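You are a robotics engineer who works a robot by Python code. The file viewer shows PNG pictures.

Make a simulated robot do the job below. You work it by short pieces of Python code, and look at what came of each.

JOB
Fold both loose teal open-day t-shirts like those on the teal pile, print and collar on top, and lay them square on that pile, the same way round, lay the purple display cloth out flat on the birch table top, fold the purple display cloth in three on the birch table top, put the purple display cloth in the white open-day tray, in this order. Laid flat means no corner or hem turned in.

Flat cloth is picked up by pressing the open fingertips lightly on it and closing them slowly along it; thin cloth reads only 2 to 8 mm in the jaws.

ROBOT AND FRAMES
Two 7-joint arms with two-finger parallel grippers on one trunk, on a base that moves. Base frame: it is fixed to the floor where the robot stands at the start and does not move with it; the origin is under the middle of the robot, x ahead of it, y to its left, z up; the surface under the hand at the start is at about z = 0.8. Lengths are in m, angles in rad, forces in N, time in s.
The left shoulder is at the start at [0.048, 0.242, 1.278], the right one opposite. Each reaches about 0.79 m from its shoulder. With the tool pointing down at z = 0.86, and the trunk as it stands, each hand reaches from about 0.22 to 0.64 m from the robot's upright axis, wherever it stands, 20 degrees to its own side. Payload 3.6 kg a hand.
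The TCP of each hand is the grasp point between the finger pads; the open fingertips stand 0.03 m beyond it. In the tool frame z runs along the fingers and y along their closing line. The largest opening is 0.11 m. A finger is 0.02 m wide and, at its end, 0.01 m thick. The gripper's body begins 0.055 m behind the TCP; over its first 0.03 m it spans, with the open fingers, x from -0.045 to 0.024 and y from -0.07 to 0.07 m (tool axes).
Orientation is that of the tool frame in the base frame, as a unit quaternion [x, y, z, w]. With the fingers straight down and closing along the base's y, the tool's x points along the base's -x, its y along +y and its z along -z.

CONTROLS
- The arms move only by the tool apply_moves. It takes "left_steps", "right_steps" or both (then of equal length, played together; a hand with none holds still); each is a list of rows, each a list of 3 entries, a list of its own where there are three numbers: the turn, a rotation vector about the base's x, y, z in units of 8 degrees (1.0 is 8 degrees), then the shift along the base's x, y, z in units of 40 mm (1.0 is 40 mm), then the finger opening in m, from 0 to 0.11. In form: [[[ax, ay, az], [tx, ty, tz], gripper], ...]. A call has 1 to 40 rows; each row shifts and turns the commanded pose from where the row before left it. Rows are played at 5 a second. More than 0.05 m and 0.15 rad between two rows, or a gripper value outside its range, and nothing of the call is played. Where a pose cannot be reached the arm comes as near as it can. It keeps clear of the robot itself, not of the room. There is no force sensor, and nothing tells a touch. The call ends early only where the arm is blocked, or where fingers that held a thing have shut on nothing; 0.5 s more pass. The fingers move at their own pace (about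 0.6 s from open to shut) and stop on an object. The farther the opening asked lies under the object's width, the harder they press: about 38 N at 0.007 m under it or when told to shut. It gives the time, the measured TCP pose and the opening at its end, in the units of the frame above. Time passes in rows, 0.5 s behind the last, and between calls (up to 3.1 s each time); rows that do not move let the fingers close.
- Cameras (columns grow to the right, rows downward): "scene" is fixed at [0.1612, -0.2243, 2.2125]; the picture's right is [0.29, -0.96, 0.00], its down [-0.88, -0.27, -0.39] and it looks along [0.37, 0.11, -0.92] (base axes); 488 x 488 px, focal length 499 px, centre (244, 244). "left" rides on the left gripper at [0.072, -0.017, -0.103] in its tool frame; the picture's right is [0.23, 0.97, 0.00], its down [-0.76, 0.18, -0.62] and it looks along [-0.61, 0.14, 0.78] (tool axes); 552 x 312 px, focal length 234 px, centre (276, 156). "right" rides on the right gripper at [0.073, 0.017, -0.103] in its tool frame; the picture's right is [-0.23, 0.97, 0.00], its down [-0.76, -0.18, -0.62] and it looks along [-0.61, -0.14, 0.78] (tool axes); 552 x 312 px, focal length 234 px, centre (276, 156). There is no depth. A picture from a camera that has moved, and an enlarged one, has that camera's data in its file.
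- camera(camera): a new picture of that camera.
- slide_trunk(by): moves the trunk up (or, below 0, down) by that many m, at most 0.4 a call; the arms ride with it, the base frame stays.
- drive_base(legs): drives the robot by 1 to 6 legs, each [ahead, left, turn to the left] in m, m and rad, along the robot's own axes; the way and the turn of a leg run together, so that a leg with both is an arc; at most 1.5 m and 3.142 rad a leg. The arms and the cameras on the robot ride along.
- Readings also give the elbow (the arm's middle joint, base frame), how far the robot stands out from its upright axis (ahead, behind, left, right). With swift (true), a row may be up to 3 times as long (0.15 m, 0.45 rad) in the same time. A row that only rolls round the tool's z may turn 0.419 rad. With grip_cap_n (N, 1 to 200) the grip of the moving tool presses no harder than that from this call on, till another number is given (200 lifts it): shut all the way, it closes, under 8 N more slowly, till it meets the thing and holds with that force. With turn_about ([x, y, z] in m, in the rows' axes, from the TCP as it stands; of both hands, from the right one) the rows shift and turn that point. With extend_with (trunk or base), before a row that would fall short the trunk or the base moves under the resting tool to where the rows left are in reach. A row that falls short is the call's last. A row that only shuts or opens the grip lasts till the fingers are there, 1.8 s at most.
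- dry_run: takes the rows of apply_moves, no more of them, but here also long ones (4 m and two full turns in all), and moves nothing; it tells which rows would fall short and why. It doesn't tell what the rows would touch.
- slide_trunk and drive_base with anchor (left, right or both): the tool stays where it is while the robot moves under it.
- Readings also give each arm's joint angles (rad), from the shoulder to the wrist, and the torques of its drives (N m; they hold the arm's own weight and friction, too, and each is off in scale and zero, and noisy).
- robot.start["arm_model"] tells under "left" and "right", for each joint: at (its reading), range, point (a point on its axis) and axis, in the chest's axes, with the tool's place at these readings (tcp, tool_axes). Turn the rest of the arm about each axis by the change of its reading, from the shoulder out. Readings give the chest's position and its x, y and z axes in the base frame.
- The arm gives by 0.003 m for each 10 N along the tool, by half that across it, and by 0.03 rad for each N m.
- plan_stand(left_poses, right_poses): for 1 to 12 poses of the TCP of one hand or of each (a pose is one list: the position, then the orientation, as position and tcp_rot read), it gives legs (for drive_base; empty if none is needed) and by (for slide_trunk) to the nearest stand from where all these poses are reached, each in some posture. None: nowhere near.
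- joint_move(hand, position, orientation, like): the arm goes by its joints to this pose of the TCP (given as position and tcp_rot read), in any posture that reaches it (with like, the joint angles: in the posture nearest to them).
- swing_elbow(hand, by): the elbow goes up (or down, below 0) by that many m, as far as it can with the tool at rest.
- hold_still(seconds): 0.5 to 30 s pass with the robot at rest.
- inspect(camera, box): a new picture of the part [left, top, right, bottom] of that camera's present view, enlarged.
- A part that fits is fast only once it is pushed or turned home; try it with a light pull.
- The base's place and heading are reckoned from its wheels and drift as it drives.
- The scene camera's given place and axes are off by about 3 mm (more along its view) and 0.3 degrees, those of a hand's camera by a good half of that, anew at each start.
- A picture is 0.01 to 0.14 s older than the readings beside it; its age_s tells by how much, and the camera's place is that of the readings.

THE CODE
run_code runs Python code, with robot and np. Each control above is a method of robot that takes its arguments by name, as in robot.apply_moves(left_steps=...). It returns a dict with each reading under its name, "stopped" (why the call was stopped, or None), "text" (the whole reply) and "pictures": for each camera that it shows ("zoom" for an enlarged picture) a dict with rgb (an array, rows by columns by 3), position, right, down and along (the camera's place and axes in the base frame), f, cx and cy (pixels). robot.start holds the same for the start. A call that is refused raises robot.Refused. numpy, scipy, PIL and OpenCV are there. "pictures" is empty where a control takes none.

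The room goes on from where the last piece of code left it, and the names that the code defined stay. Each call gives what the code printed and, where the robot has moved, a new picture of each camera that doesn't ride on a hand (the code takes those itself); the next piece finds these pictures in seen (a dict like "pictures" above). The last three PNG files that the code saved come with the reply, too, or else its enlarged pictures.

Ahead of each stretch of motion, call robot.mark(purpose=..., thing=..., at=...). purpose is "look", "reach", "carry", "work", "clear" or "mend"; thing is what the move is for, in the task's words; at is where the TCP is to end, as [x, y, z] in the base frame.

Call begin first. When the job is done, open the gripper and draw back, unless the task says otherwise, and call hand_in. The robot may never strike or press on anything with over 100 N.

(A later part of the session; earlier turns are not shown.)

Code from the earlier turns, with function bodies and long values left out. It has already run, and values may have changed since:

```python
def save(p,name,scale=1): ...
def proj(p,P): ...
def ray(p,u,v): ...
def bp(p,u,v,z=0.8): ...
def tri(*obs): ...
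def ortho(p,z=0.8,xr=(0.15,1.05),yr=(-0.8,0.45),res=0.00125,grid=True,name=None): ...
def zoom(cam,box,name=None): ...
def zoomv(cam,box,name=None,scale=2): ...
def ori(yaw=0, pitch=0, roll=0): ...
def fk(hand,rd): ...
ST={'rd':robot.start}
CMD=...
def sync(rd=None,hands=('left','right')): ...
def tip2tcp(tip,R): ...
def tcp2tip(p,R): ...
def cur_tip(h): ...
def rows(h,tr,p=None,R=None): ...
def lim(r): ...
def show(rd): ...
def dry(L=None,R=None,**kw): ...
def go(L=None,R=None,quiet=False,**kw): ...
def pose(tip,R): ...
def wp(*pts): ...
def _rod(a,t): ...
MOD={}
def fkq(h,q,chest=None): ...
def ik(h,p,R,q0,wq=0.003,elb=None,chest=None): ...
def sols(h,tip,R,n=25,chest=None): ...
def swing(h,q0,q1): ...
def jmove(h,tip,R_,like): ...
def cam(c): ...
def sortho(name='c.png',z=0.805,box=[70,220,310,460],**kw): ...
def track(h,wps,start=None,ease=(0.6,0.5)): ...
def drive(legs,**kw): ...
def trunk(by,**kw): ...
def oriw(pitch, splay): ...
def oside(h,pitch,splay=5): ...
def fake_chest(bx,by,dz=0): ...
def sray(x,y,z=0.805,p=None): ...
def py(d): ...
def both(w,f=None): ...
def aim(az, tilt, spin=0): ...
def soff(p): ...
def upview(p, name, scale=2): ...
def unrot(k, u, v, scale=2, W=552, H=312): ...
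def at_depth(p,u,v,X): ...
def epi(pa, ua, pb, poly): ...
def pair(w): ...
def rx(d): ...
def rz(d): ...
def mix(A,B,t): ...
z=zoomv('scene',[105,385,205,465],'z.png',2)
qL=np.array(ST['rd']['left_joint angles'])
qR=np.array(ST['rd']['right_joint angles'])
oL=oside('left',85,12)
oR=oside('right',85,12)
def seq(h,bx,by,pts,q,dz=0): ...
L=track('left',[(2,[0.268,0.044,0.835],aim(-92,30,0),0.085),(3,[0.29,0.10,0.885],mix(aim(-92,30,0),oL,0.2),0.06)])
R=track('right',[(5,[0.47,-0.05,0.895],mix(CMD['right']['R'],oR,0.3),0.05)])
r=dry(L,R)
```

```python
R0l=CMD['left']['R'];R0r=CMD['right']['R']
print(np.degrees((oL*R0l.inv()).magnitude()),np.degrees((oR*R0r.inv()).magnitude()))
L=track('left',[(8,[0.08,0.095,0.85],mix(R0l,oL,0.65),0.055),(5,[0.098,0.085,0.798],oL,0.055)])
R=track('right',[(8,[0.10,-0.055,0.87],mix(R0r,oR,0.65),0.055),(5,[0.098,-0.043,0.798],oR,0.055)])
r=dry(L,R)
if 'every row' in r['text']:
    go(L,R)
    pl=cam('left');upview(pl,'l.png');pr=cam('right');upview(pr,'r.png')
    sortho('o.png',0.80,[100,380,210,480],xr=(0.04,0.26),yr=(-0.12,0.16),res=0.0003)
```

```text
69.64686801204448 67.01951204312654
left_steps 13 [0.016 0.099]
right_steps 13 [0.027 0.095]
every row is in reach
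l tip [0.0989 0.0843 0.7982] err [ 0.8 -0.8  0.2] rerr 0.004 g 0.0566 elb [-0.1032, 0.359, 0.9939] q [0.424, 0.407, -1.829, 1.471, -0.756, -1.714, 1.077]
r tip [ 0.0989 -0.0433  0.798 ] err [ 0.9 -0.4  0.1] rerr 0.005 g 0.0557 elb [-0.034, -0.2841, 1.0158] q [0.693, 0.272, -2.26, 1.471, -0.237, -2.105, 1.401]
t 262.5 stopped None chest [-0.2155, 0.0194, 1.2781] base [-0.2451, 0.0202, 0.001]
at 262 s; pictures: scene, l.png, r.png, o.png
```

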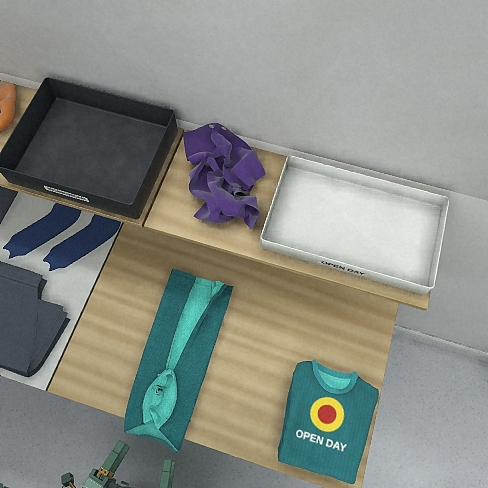

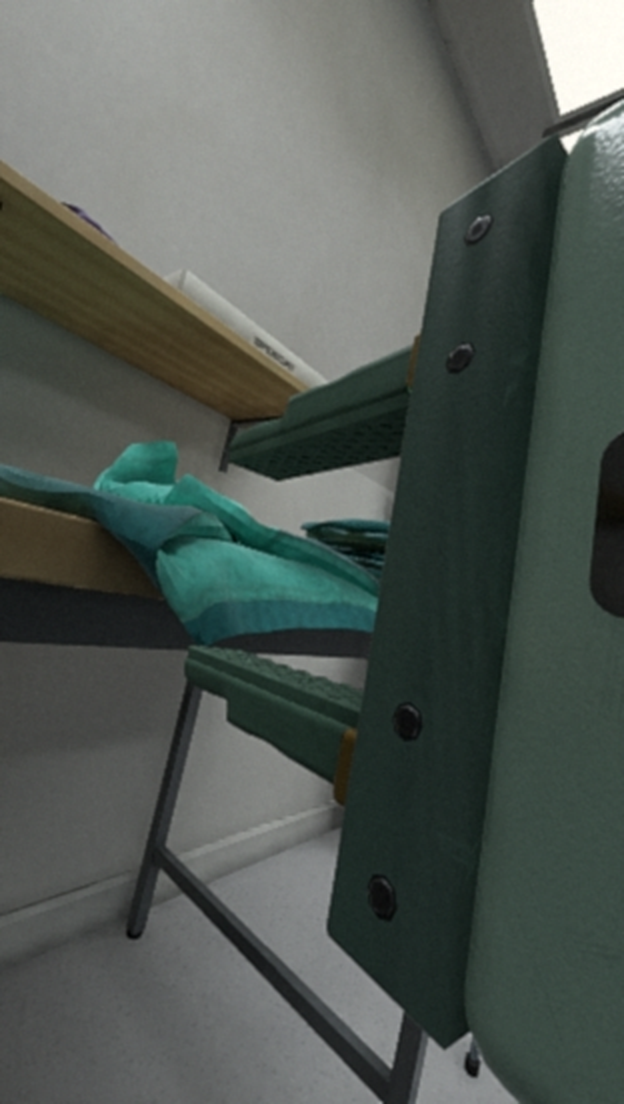

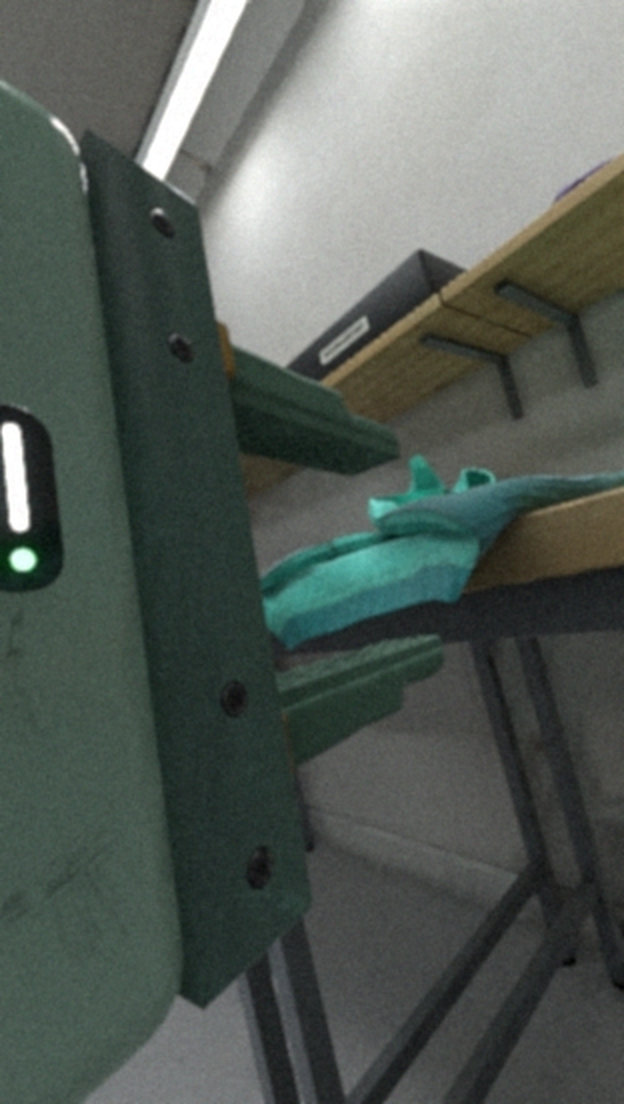

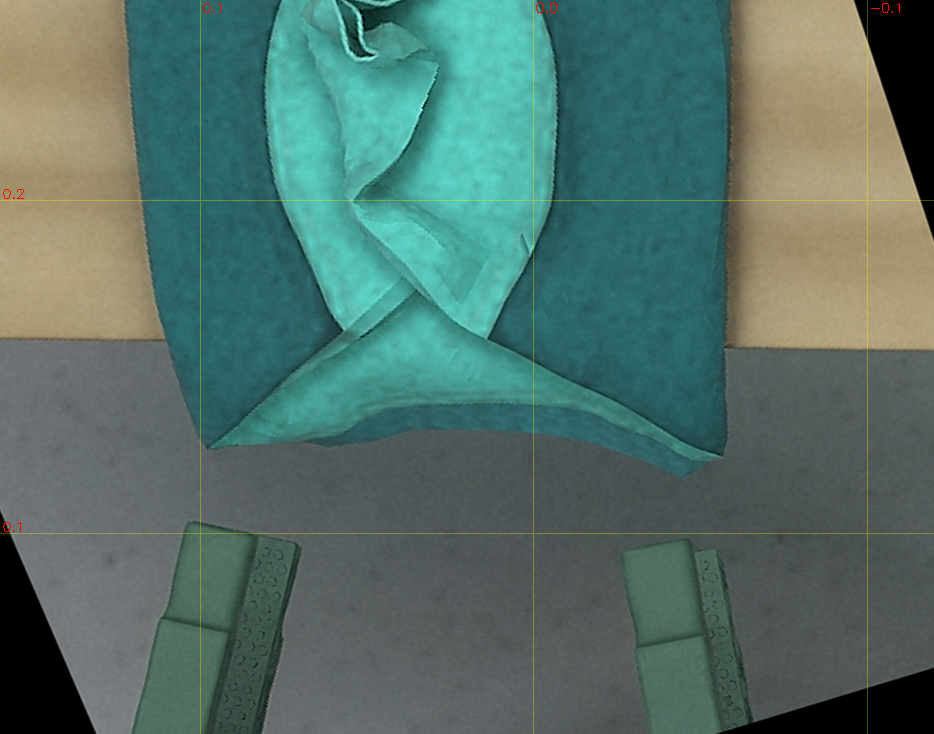

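```python
ps=sortho('o.png',0.80,[100,380,210,480],xr=(0.04,0.26),yr=(-0.12,0.16),res=0.0003)
kl=upview(pl,'l.png');kr=upview(pr,'r.png')
def S(x,y,z=0.8): return (ps,*proj(ps,[x,y,z]))
print('Lc',tri(S(0.1256,0.098),(pl,*unrot(kl,158,548))))
print('Ln',tri(S(0.126,0.061),(pl,*unrot(kl,203,645)),(pr,*unrot(kr,288,650))))
print('Rc',tri(S(0.123,-0.057),(pr,*unrot(kr,478,545))))
print('Rn',tri(S(0.117,-0.046),(pr,*unrot(kr,458,602))))
print('Ledge',tri(S(0.158,0.111),(pl,*unrot(kl,97,520))))
print('Redge',tri(S(0.156,-0.058),(pr,*unrot(kr,522,512))))
import os; os.remove('o.png');os.remove('l.png');os.remove('r.png')
```

```text
Lc (array([0.12454045, 0.09774334, 0.79430388]), [array([1.8, 2.3]), array([ 1.1, -2.5])])
Ln (array([0.1258652 , 0.06671935, 0.76316194]), [array([ 3. , -0.6]), array([ 1.7, -0.8]), array([1.1, 1.5])])
Rc (array([ 0.12356553, -0.05762806,  0.794565  ]), [array([ 2.4, -0.6]), array([0.3, 2.3])])
Rn (array([ 0.11810592, -0.04607579,  0.77771652]), [array([ 5.5, -1.7]), array([0.5, 5.2])])
Ledge (array([0.15649846, 0.10757409, 0.79964085]), [array([4.5, 4.3]), array([ 2.4, -5.1])])
Redge (array([ 0.15651718, -0.05941238,  0.80272832]), [array([ 2. , -0.3]), array([0.3, 1.8])])
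at 262 s; pictures: 424_zoom.png
```

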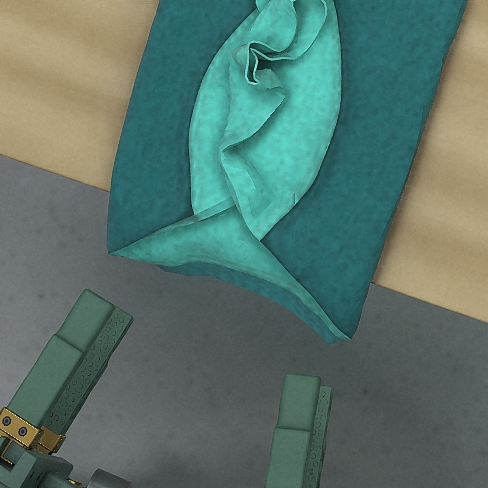

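```python
robot.mark(purpose='reach',thing='shoulder corners of the second teal t-shirt',at=[0.12,0.094,0.806])
L=track('left',[(3,[0.112,0.088,0.790],oL,0.078),(4,[0.149,0.088,0.792],oL,0.072),(5,[0.150,0.088,0.803],oL,0.0),(1,None,None,0.0)])
R=track('right',[(3,[0.112,-0.045,0.794],oR,0.07),(4,[0.152,-0.045,0.796],oR,0.064),(5,[0.153,-0.045,0.803],oR,0.0),(1,None,None,0.0)])
r=dry(L,R)
if 'every row' in r['text']:
    go(L,R)
    pl=cam('left');upview(pl,'l.png');pr=cam('right');upview(pr,'r.png')
    sortho('o.png',0.80,[100,380,210,480],xr=(0.04,0.26),yr=(-0.12,0.16),res=0.0003)
```

```text
left_steps 13 [0.012 0.   ]
right_steps 13 [0.013 0.   ]
every row is in reach
l tip [0.1513 0.0885 0.8029] err [ 1.3  0.5 -0.1] rerr 0.002 g 0.0041 elb [-0.0729, 0.3579, 1.0051] q [0.531, 0.405, -1.827, 1.438, -0.716, -1.62, 1.073]
r tip [ 0.1536 -0.0447  0.8029] err [ 0.6  0.2 -0. ] rerr 0.005 g 0.0041 elb [-0.0071, -0.2828, 1.0328] q [0.796, 0.267, -2.257, 1.431, -0.232, -1.967, 1.381]
t 265.3 stopped None chest [-0.2154, 0.0194, 1.2779] base [-0.2451, 0.0202, 0.001]
at 265 s; pictures: scene, l.png, r.png, o.png
```

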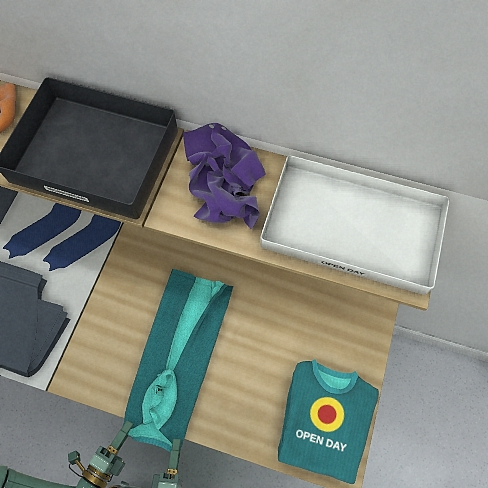

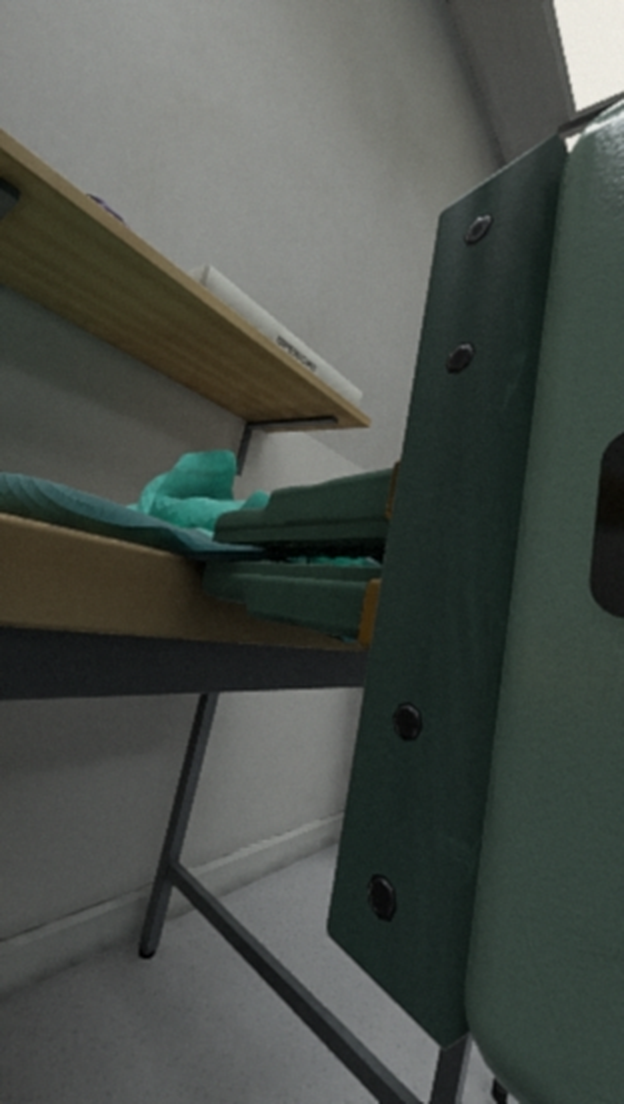

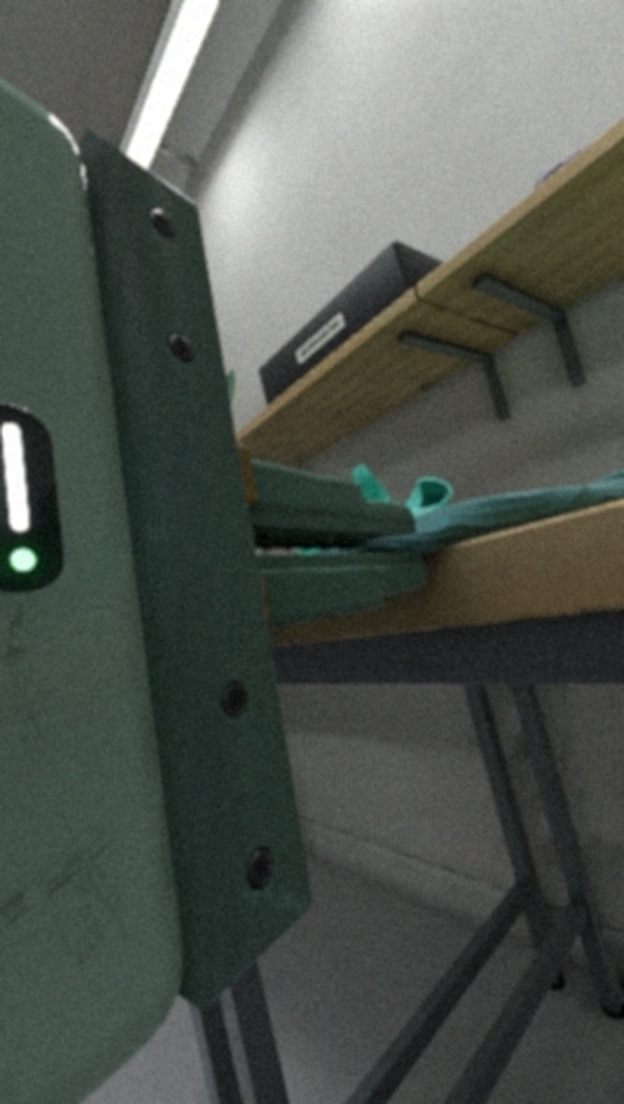

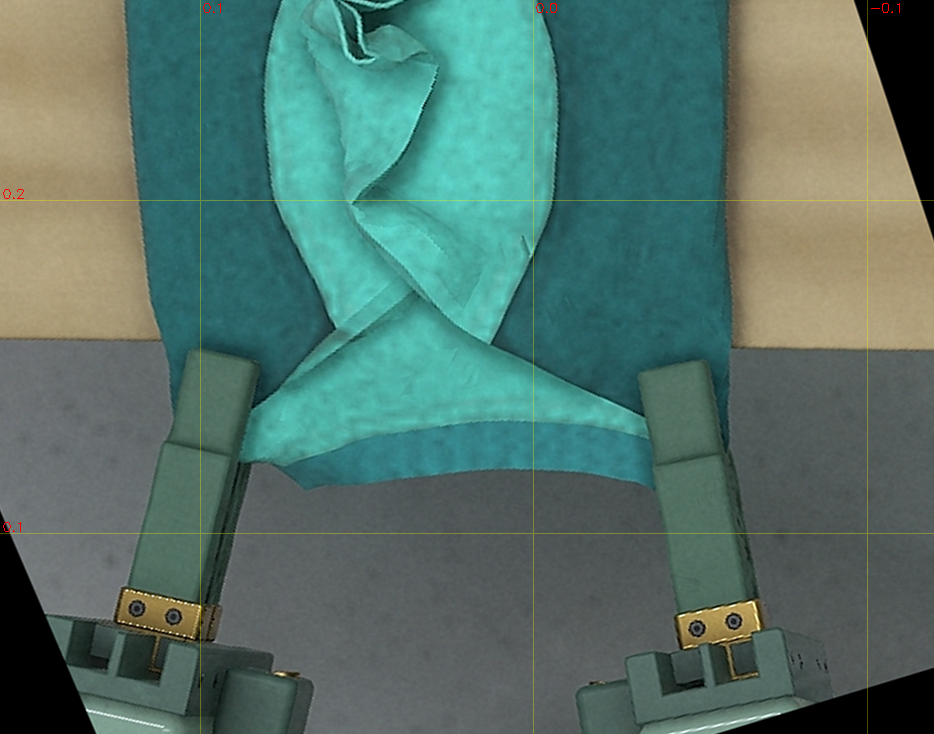

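```python
yl,yr=0.091,-0.044
robot.mark(purpose='work',thing='fold the second teal t-shirt in half',at=[0.115,0.09,1.08])
L,R=both([(5,0.138,None,0.88,14,None),(6,0.132,None,0.99,40,None),(4,0.132,None,1.055,57,None)])
r=dry(L,R)
if 'every row' in r['text']:
    go(L,R)
    pl=cam('left');upview(pl,'l.png');pr=cam('right');upview(pr,'r.png')
    sortho('o.png',0.805,[40,220,300,480],xr=(0.08,0.7),yr=(-0.32,0.38),res=0.0007)
```

```text
left_steps 15 [0.021 0.076]
right_steps 15 [0.021 0.076]
every row is in reach
l tip [0.1331 0.0906 1.0548] err [ 1.  -0.4 -0.2] rerr 0.004 g 0.0038 elb [0.0351, 0.393, 1.1132] q [0.983, 0.517, -1.061, 2.44, 1.637, -2.379, 0.735]
r tip [ 0.1361 -0.0442  1.0545] err [ 1.  -0.1 -0.5] rerr 0.004 g 0.0036 elb [0.075, -0.3759, 1.233] q [1.485, 0.606, -1.546, 2.419, 1.497, -1.852, 0.752]
t 269.0 stopped None chest [-0.2154, 0.0193, 1.2782] base [-0.2451, 0.0202, 0.001]
at 270 s; pictures: scene, l.png, r.png, o.png
```

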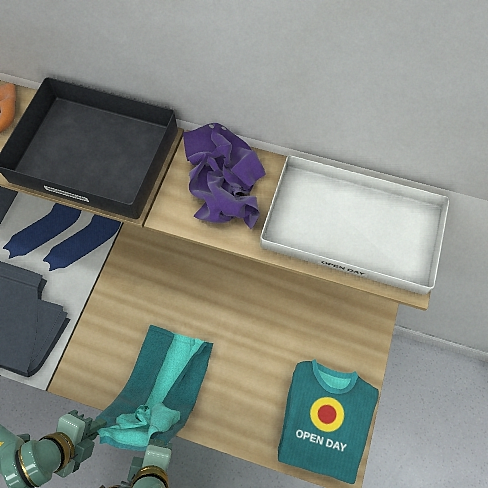

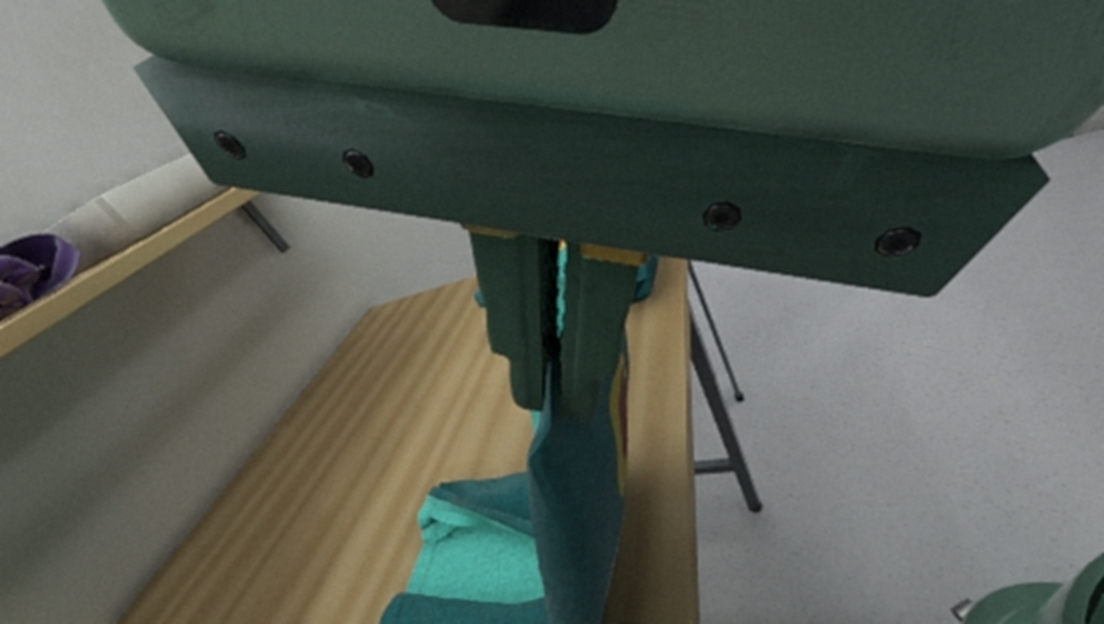

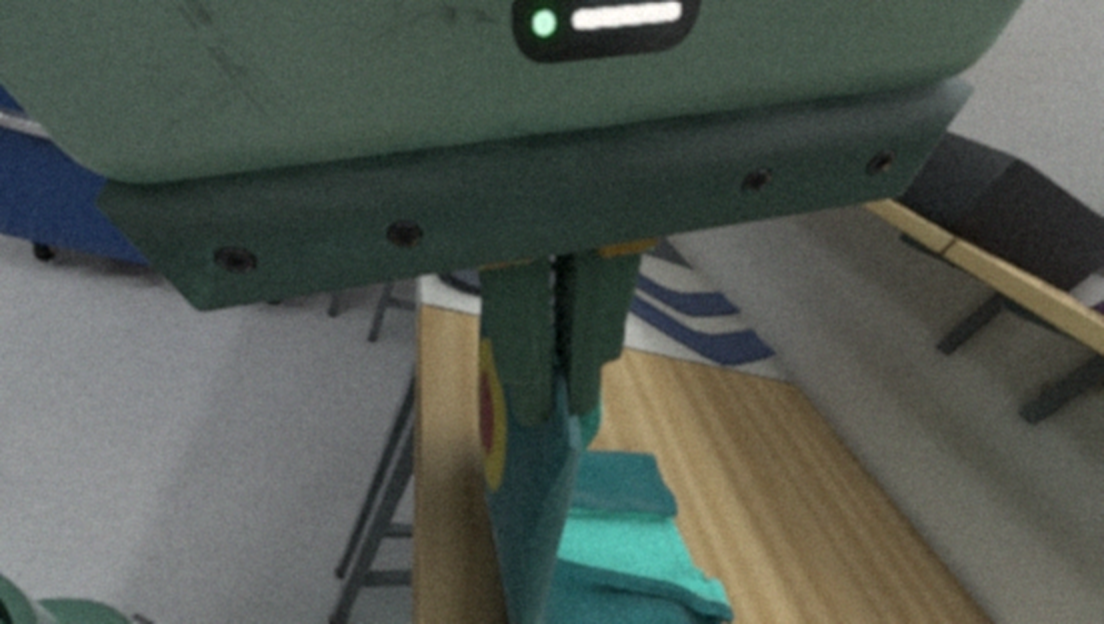

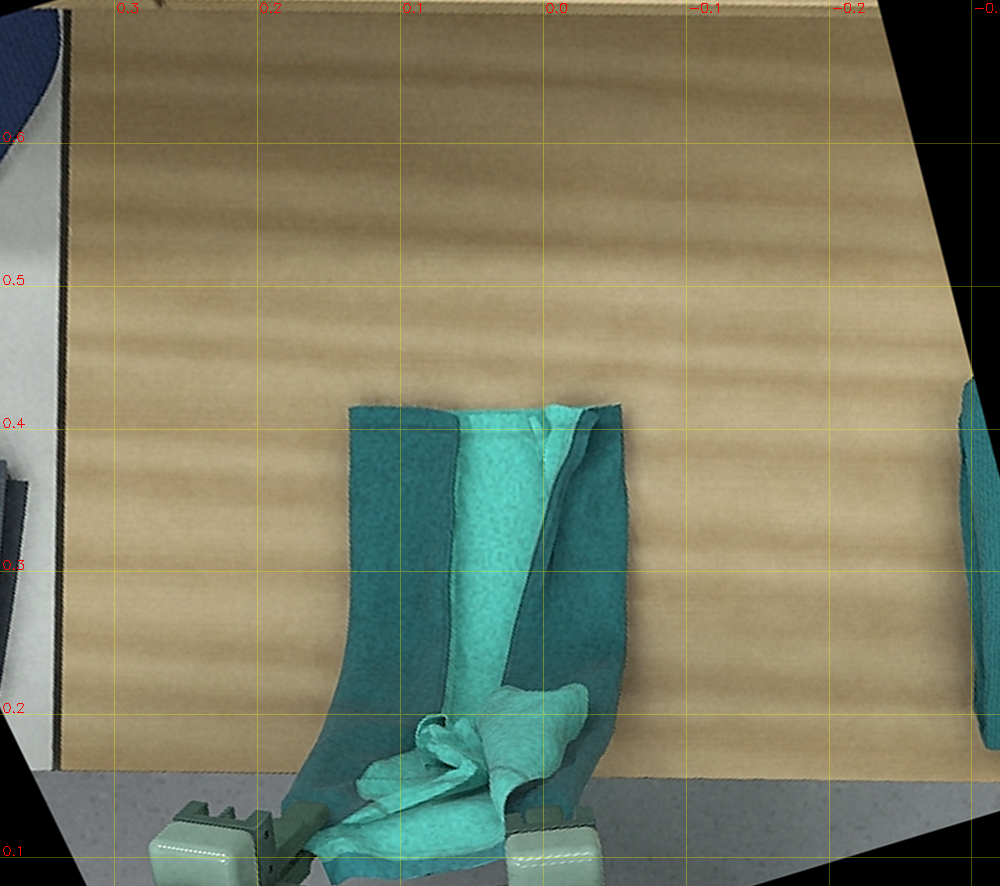

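```python
L,R=both([(4,0.132,None,1.109,63,None)])
r=dry(L,R)
if 'every row' in r['text']:
    go(L,R)
    pl=cam('left');upview(pl,'l.png');pr=cam('right');upview(pr,'r.png')
    sortho('o.png',0.805,[80,300,260,480],xr=(0.05,0.47),yr=(-0.2,0.26),res=0.00045)
```

```text
left_steps 4 [0.014 0.026]
right_steps 4 [0.014 0.026]
every row is in reach
l tip [0.133  0.0915 1.1085] err [ 0.8  0.5 -0.5] rerr 0.006 g 0.0038 elb [0.069, 0.3948, 1.1791] q [1.244, 0.52, -1.038, 2.375, 2.005, -2.374, 0.85]
r tip [ 0.1359 -0.0435  1.1085] err [ 0.9  0.6 -0.4] rerr 0.004 g 0.0036 elb [0.0781, -0.3759, 1.282] q [1.655, 0.606, -1.449, 2.351, 1.833, -1.831, 0.693]
t 273.3 stopped None chest [-0.2153, 0.0195, 1.278] base [-0.2451, 0.0202, 0.001]
at 274 s; pictures: scene, l.png, r.png, o.png
```

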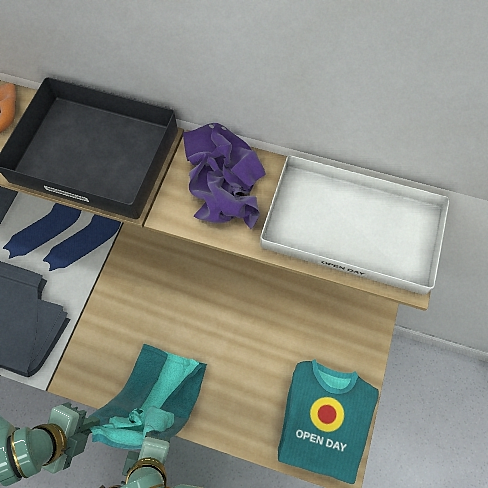

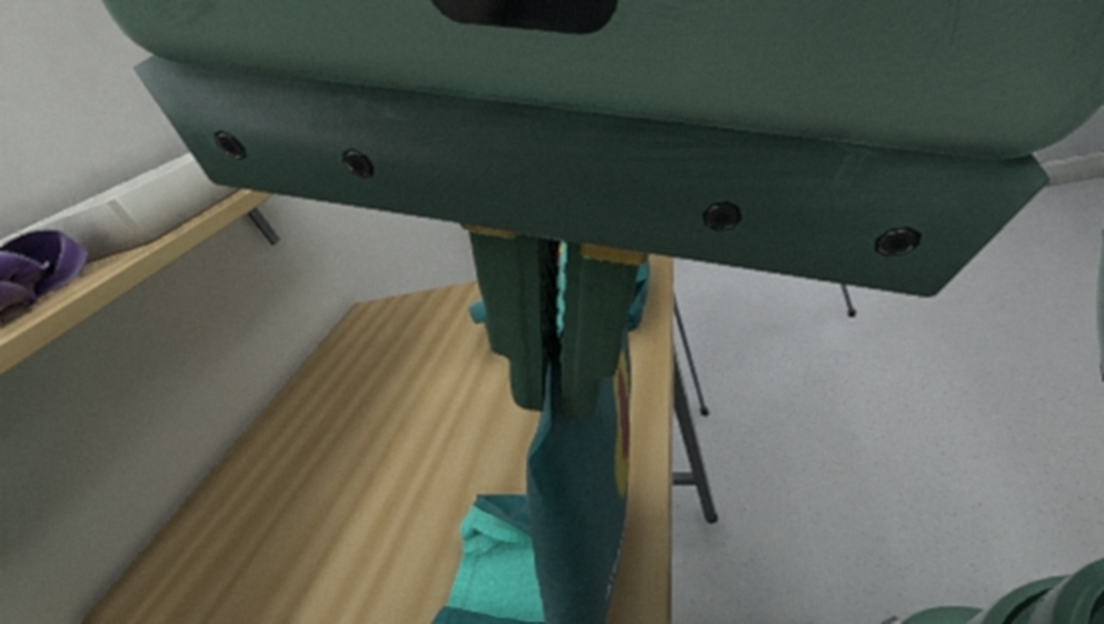

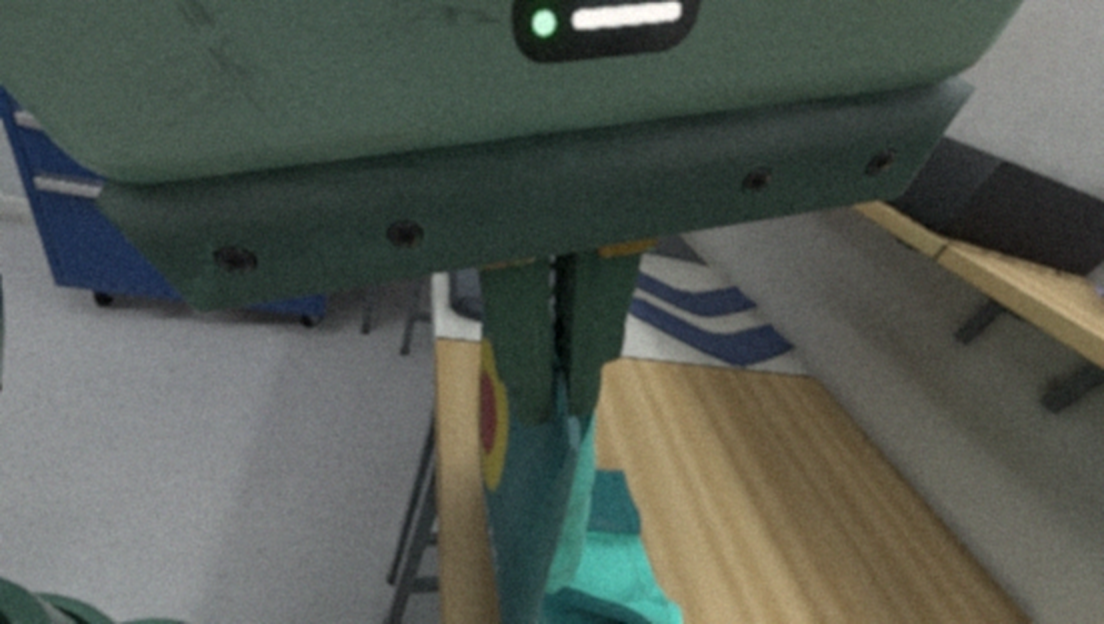

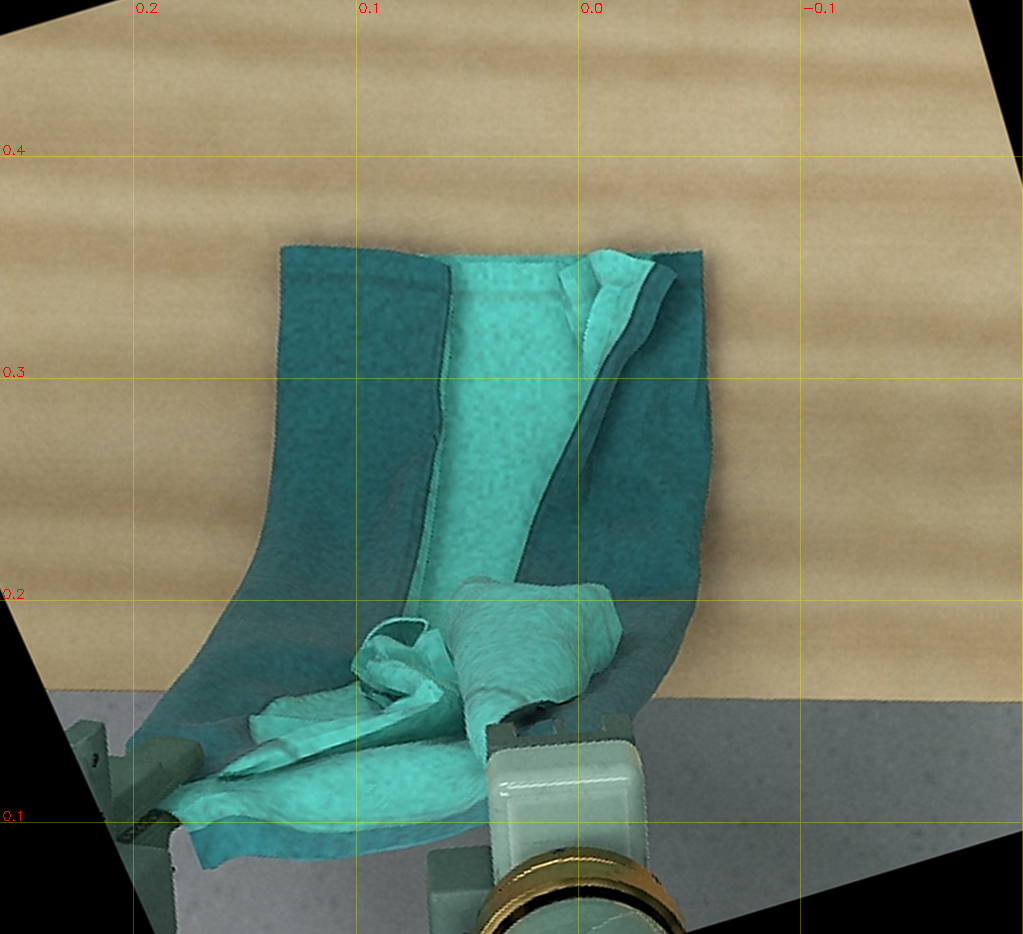

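```python
robot.mark(purpose='work',thing='fold the second teal t-shirt in half',at=[0.31,0.11,0.86])
L,R=both([(6,0.132,0.028,1.01,65,None),(4,0.178,0.033,0.962,72,None),(4,0.245,0.037,0.902,80,None),(4,0.300,0.038,0.846,85,None)])
r=dry(L,R)
if 'every row' in r['text']:
    go(L,R)
    pl=cam('left');upview(pl,'l.png');pr=cam('right');upview(pr,'r.png')
    sortho('o.png',0.81,[80,300,260,480],xr=(0.05,0.47),yr=(-0.2,0.26),res=0.00045)
```

```text
left_steps 18 [0.024 0.035]
right_steps 18 [0.024 0.035]
every row is in reach
l tip [0.3011 0.1047 0.8463] err [ 1.  -0.3  0.4] rerr 0.003 g 0.0038 elb [0.047, 0.2878, 1.0812] q [0.909, 0.152, -0.817, 1.014, 1.382, -1.778, -0.489]
r tip [ 0.3044 -0.0288  0.8459] err [ 1.2  0.2 -0. ] rerr 0.005 g 0.0036 elb [0.0839, -0.2469, 1.138] q [1.171, 0.173, -1.414, 0.922, 1.716, -1.424, -0.469]
t 278.2 stopped None chest [-0.2156, 0.0192, 1.2782] base [-0.2451, 0.0202, 0.001]
at 278 s; pictures: scene, l.png, r.png, o.png
```

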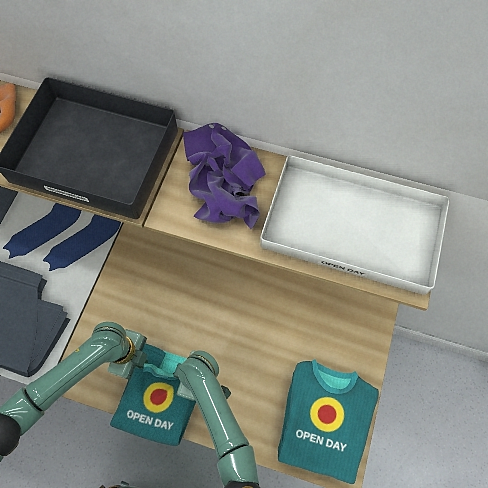

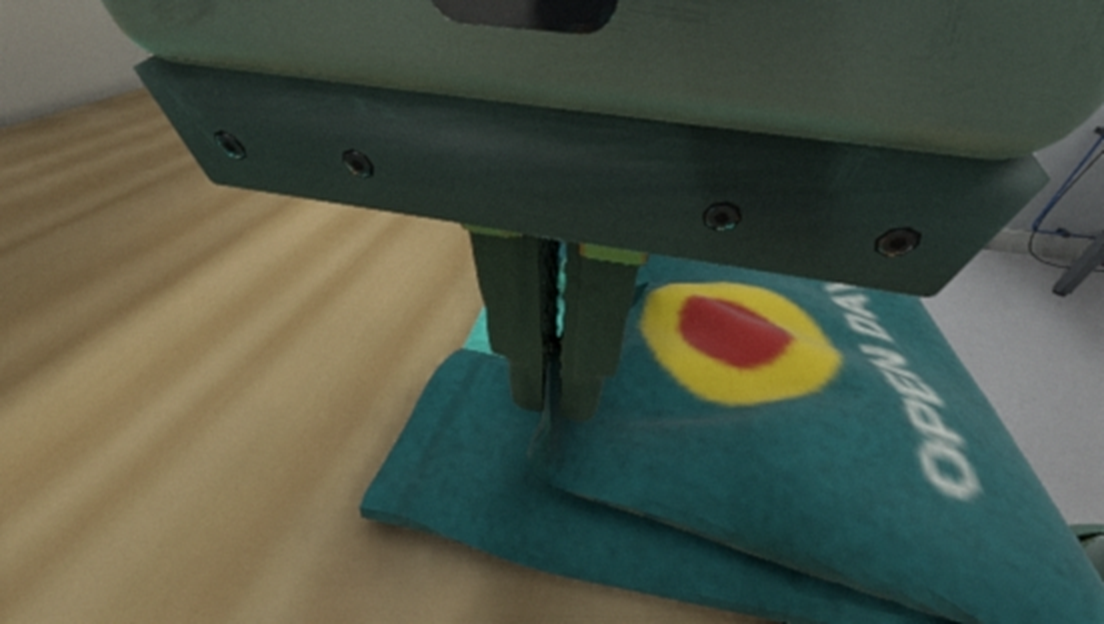

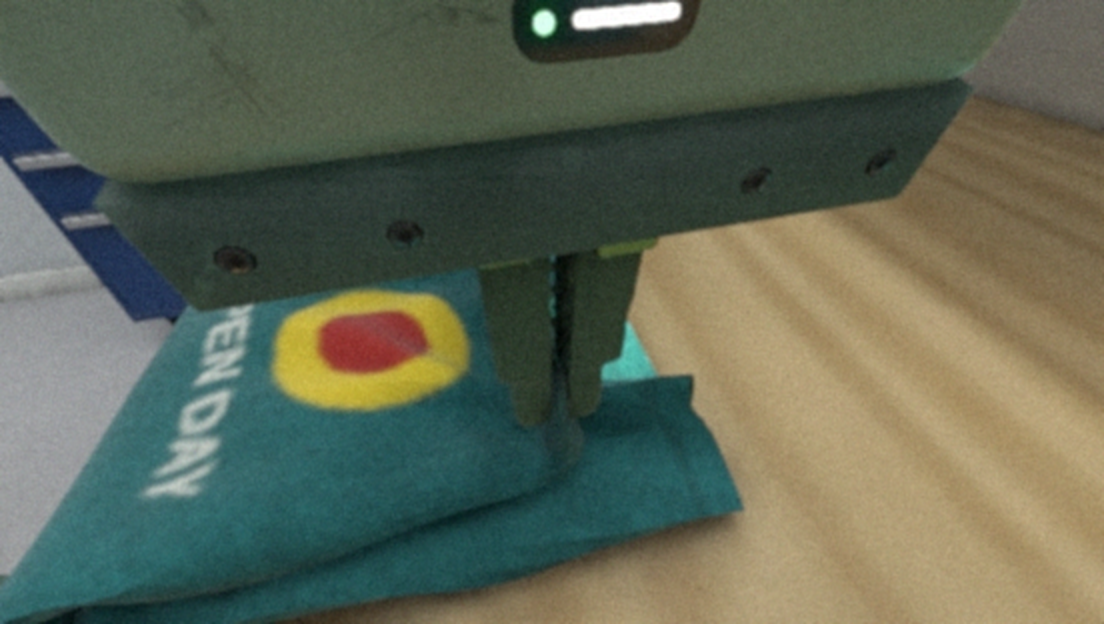

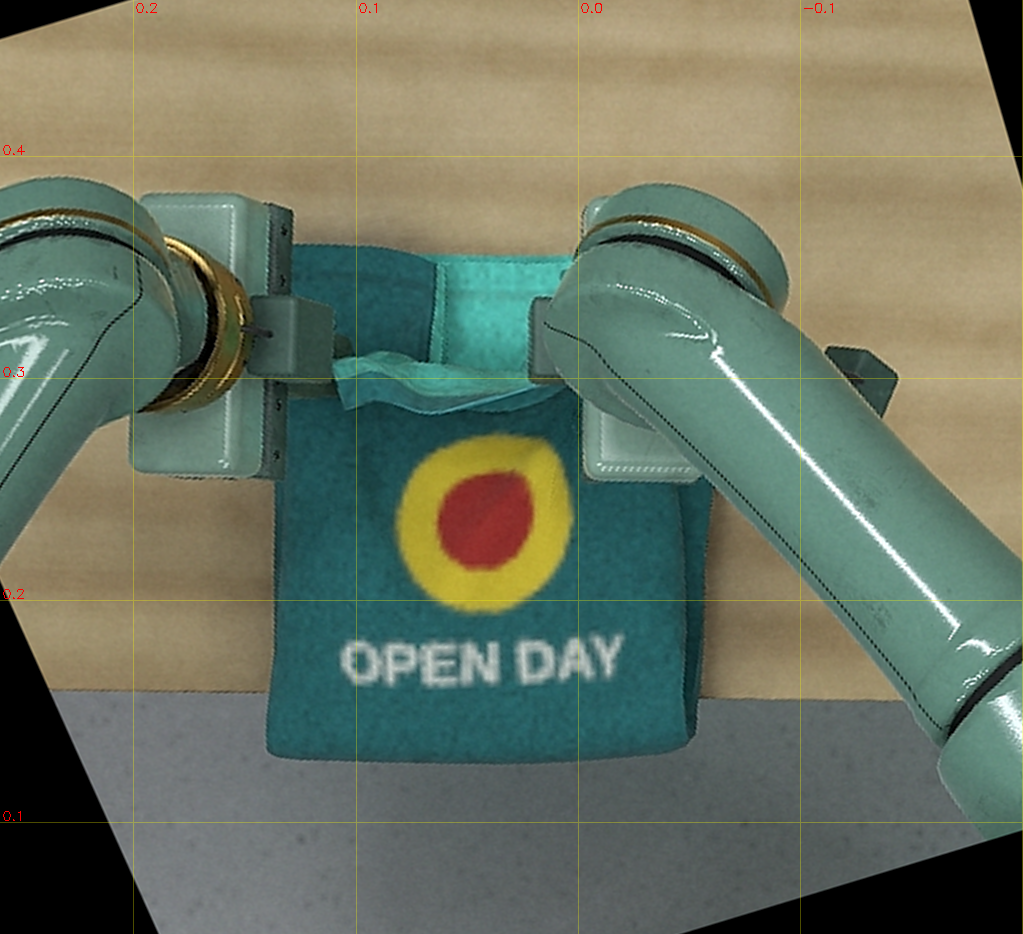

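```python
L,R=both([(3,0.323,0.038,0.823,88,None),(2,0.330,0.038,0.823,87,0.024),(1,0.334,0.038,0.823,85,0.026),(4,0.380,0.038,0.825,68,0.026),(3,0.385,0.038,0.875,55,0.04)])
r=dry(L,R)
if 'every row' in r['text']:
    go(L[:3],R[:3],quiet=True) if False else None
    go(L,R)
    pl=cam('left');upview(pl,'l.png');pr=cam('right');upview(pr,'r.png')
    sortho('o.png',0.81,[80,300,260,480],xr=(0.05,0.47),yr=(-0.2,0.26),res=0.00045)
```

```text
left_steps 13 [0.021 0.076]
right_steps 13 [0.021 0.076]
right hand would fall short: row 5 (row 5: the arm is stretched; short by 0.005 m and 0.0 rad; another posture of the arm reaches the last pose; with extend_with the robot looks for a place from which the rows are in reach)
at 278 s; pictures: scene
```

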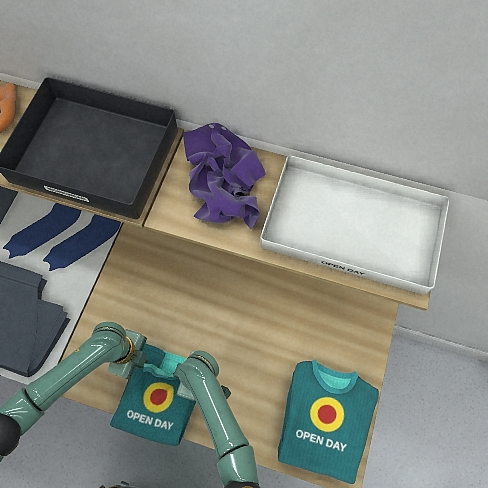

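```python
L,R=both([(3,0.323,0.038,0.823,84,None),(2,0.330,0.038,0.823,82,0.024),(1,0.334,0.038,0.8235,80,0.026),(4,0.380,0.038,0.827,65,0.026),(3,0.385,0.038,0.875,55,0.04)])
r=dry(L,R)
if 'every row' in r['text']:
    go(L,R)
    pl=cam('left');upview(pl,'l.png');pr=cam('right');upview(pr,'r.png')
    sortho('o.png',0.81,[80,300,260,480],xr=(0.05,0.47),yr=(-0.2,0.26),res=0.00045)
```

```text
left_steps 13 [0.02  0.065]
right_steps 13 [0.02  0.065]
every row is in reach
l tip [0.3862 0.1048 0.8745] err [ 1.1 -0.2 -0.5] rerr 0.005 g 0.0405 elb [0.036, 0.3091, 1.074] q [0.871, 0.225, -0.885, 1.168, 0.902, -1.251, -0.616]
r tip [ 0.3894 -0.0289  0.8751] err [1.3 0.  0.1] rerr 0.004 g 0.04 elb [0.085, -0.2712, 1.145] q [1.204, 0.25, -1.532, 1.091, 1.134, -0.972, -0.337]
t 282.0 stopped None chest [-0.2151, 0.0192, 1.2788] base [-0.2451, 0.0202, 0.001]
at 282 s; pictures: scene, l.png, r.png, o.png
```

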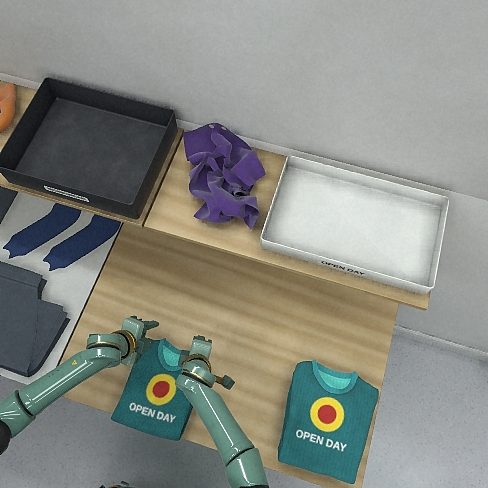

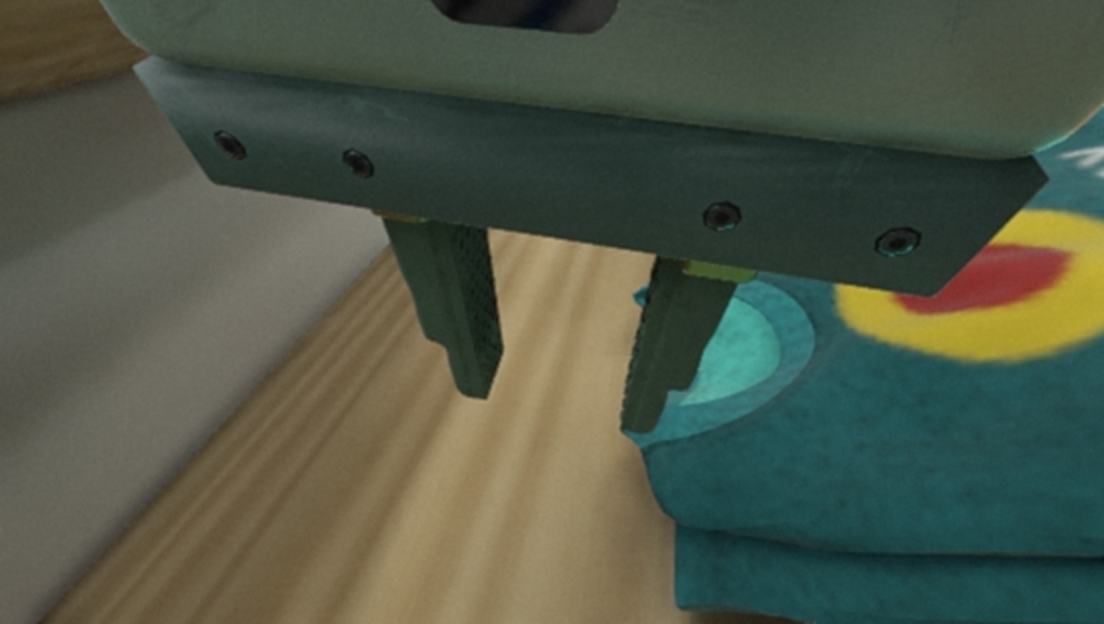

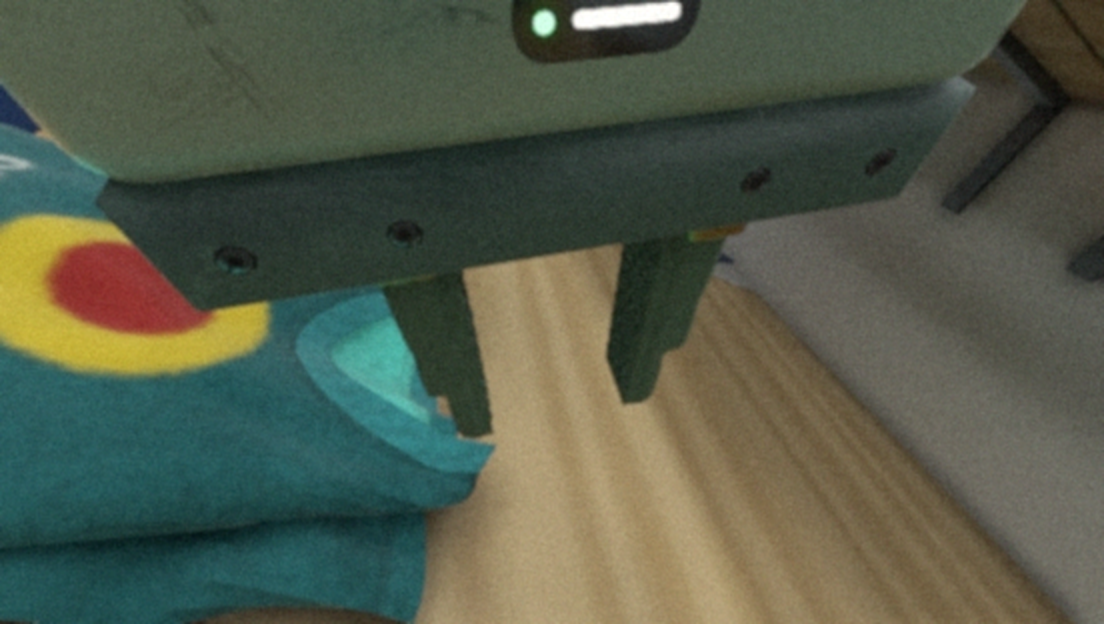

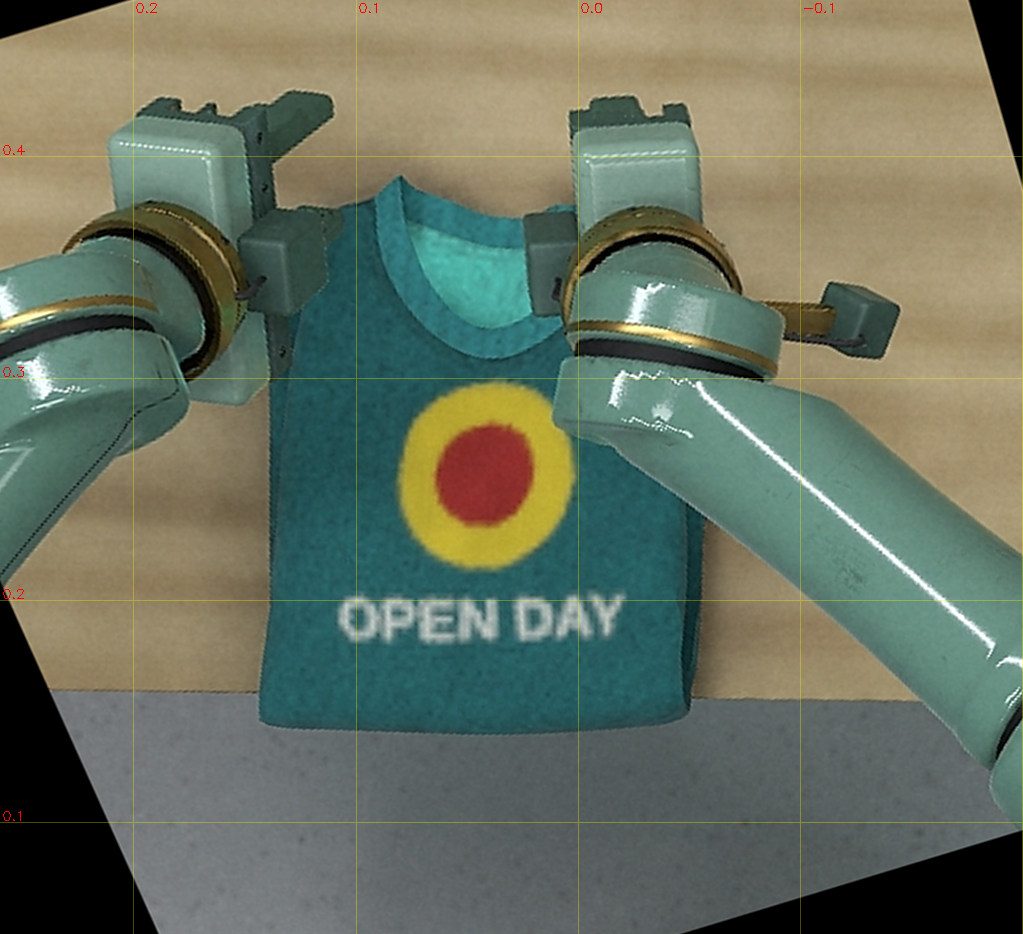

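```python
robot.mark(purpose='work',thing='second folded teal t-shirt',at=[0.245,0.115,0.837])
L,R=both([(5,0.29,0.043,0.852,80,0.045),(3,0.268,0.043,0.815,85,0.045),(2,0.266,0.043,0.8075,85,None)])
r=dry(L,R)
if 'every row' in r['text']:
    go(L,R)
```

```text
left_steps 10 [0.021 0.087]
right_steps 10 [0.021 0.087]
every row is in reach
l tip [0.2669 0.1091 0.8085] err [ 0.8 -0.9  1. ] rerr 0.003 g 0.0434 elb [0.0219, 0.3059, 1.0579] q [0.799, 0.215, -0.862, 1.127, 1.339, -1.696, -0.475]
r tip [ 0.2704 -0.0234  0.8094] err [1.4 0.6 2. ] rerr 0.002 g 0.043 elb [0.0739, -0.258, 1.1211] q [1.115, 0.208, -1.494, 1.019, 1.658, -1.321, -0.414]
t 284.4 stopped None chest [-0.2157, 0.0193, 1.279] base [-0.2451, 0.0202, 0.001]
at 284 s; pictures: scene
```

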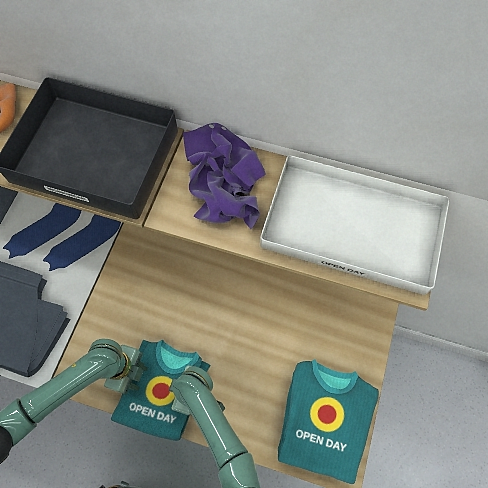

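```python
L=track('left',[(1,[0.266,0.110,0.8062],None,None),(4,[0.244,0.110,0.8062],None,None)])
R=track('right',[(1,[0.269,-0.024,0.8072],None,None),(4,[0.247,-0.024,0.8072],None,None)])
go(L,R)
sortho('o.png',0.81,[80,300,260,480],xr=(0.05,0.47),yr=(-0.2,0.26),res=0.00045)
pl=cam('left');upview(pl,'l.png');pr=cam('right');upview(pr,'r.png')
```

```text
l tip [0.2457 0.1093 0.8084] err [ 1.5 -0.7  2.2] rerr 0.006 g 0.0434 elb [0.0089, 0.3211, 1.047] q [0.749, 0.262, -0.873, 1.26, 1.344, -1.73, -0.396]
r tip [ 0.2492 -0.0231  0.8089] err [2.1 0.9 1.8] rerr 0.003 g 0.0428 elb [0.072, -0.2761, 1.121] q [1.122, 0.267, -1.548, 1.164, 1.634, -1.3, -0.311]
t 286.3 stopped None chest [-0.2156, 0.019, 1.2775] base [-0.2451, 0.0202, 0.001]
at 287 s; pictures: scene, o.png, l.png, r.png
```

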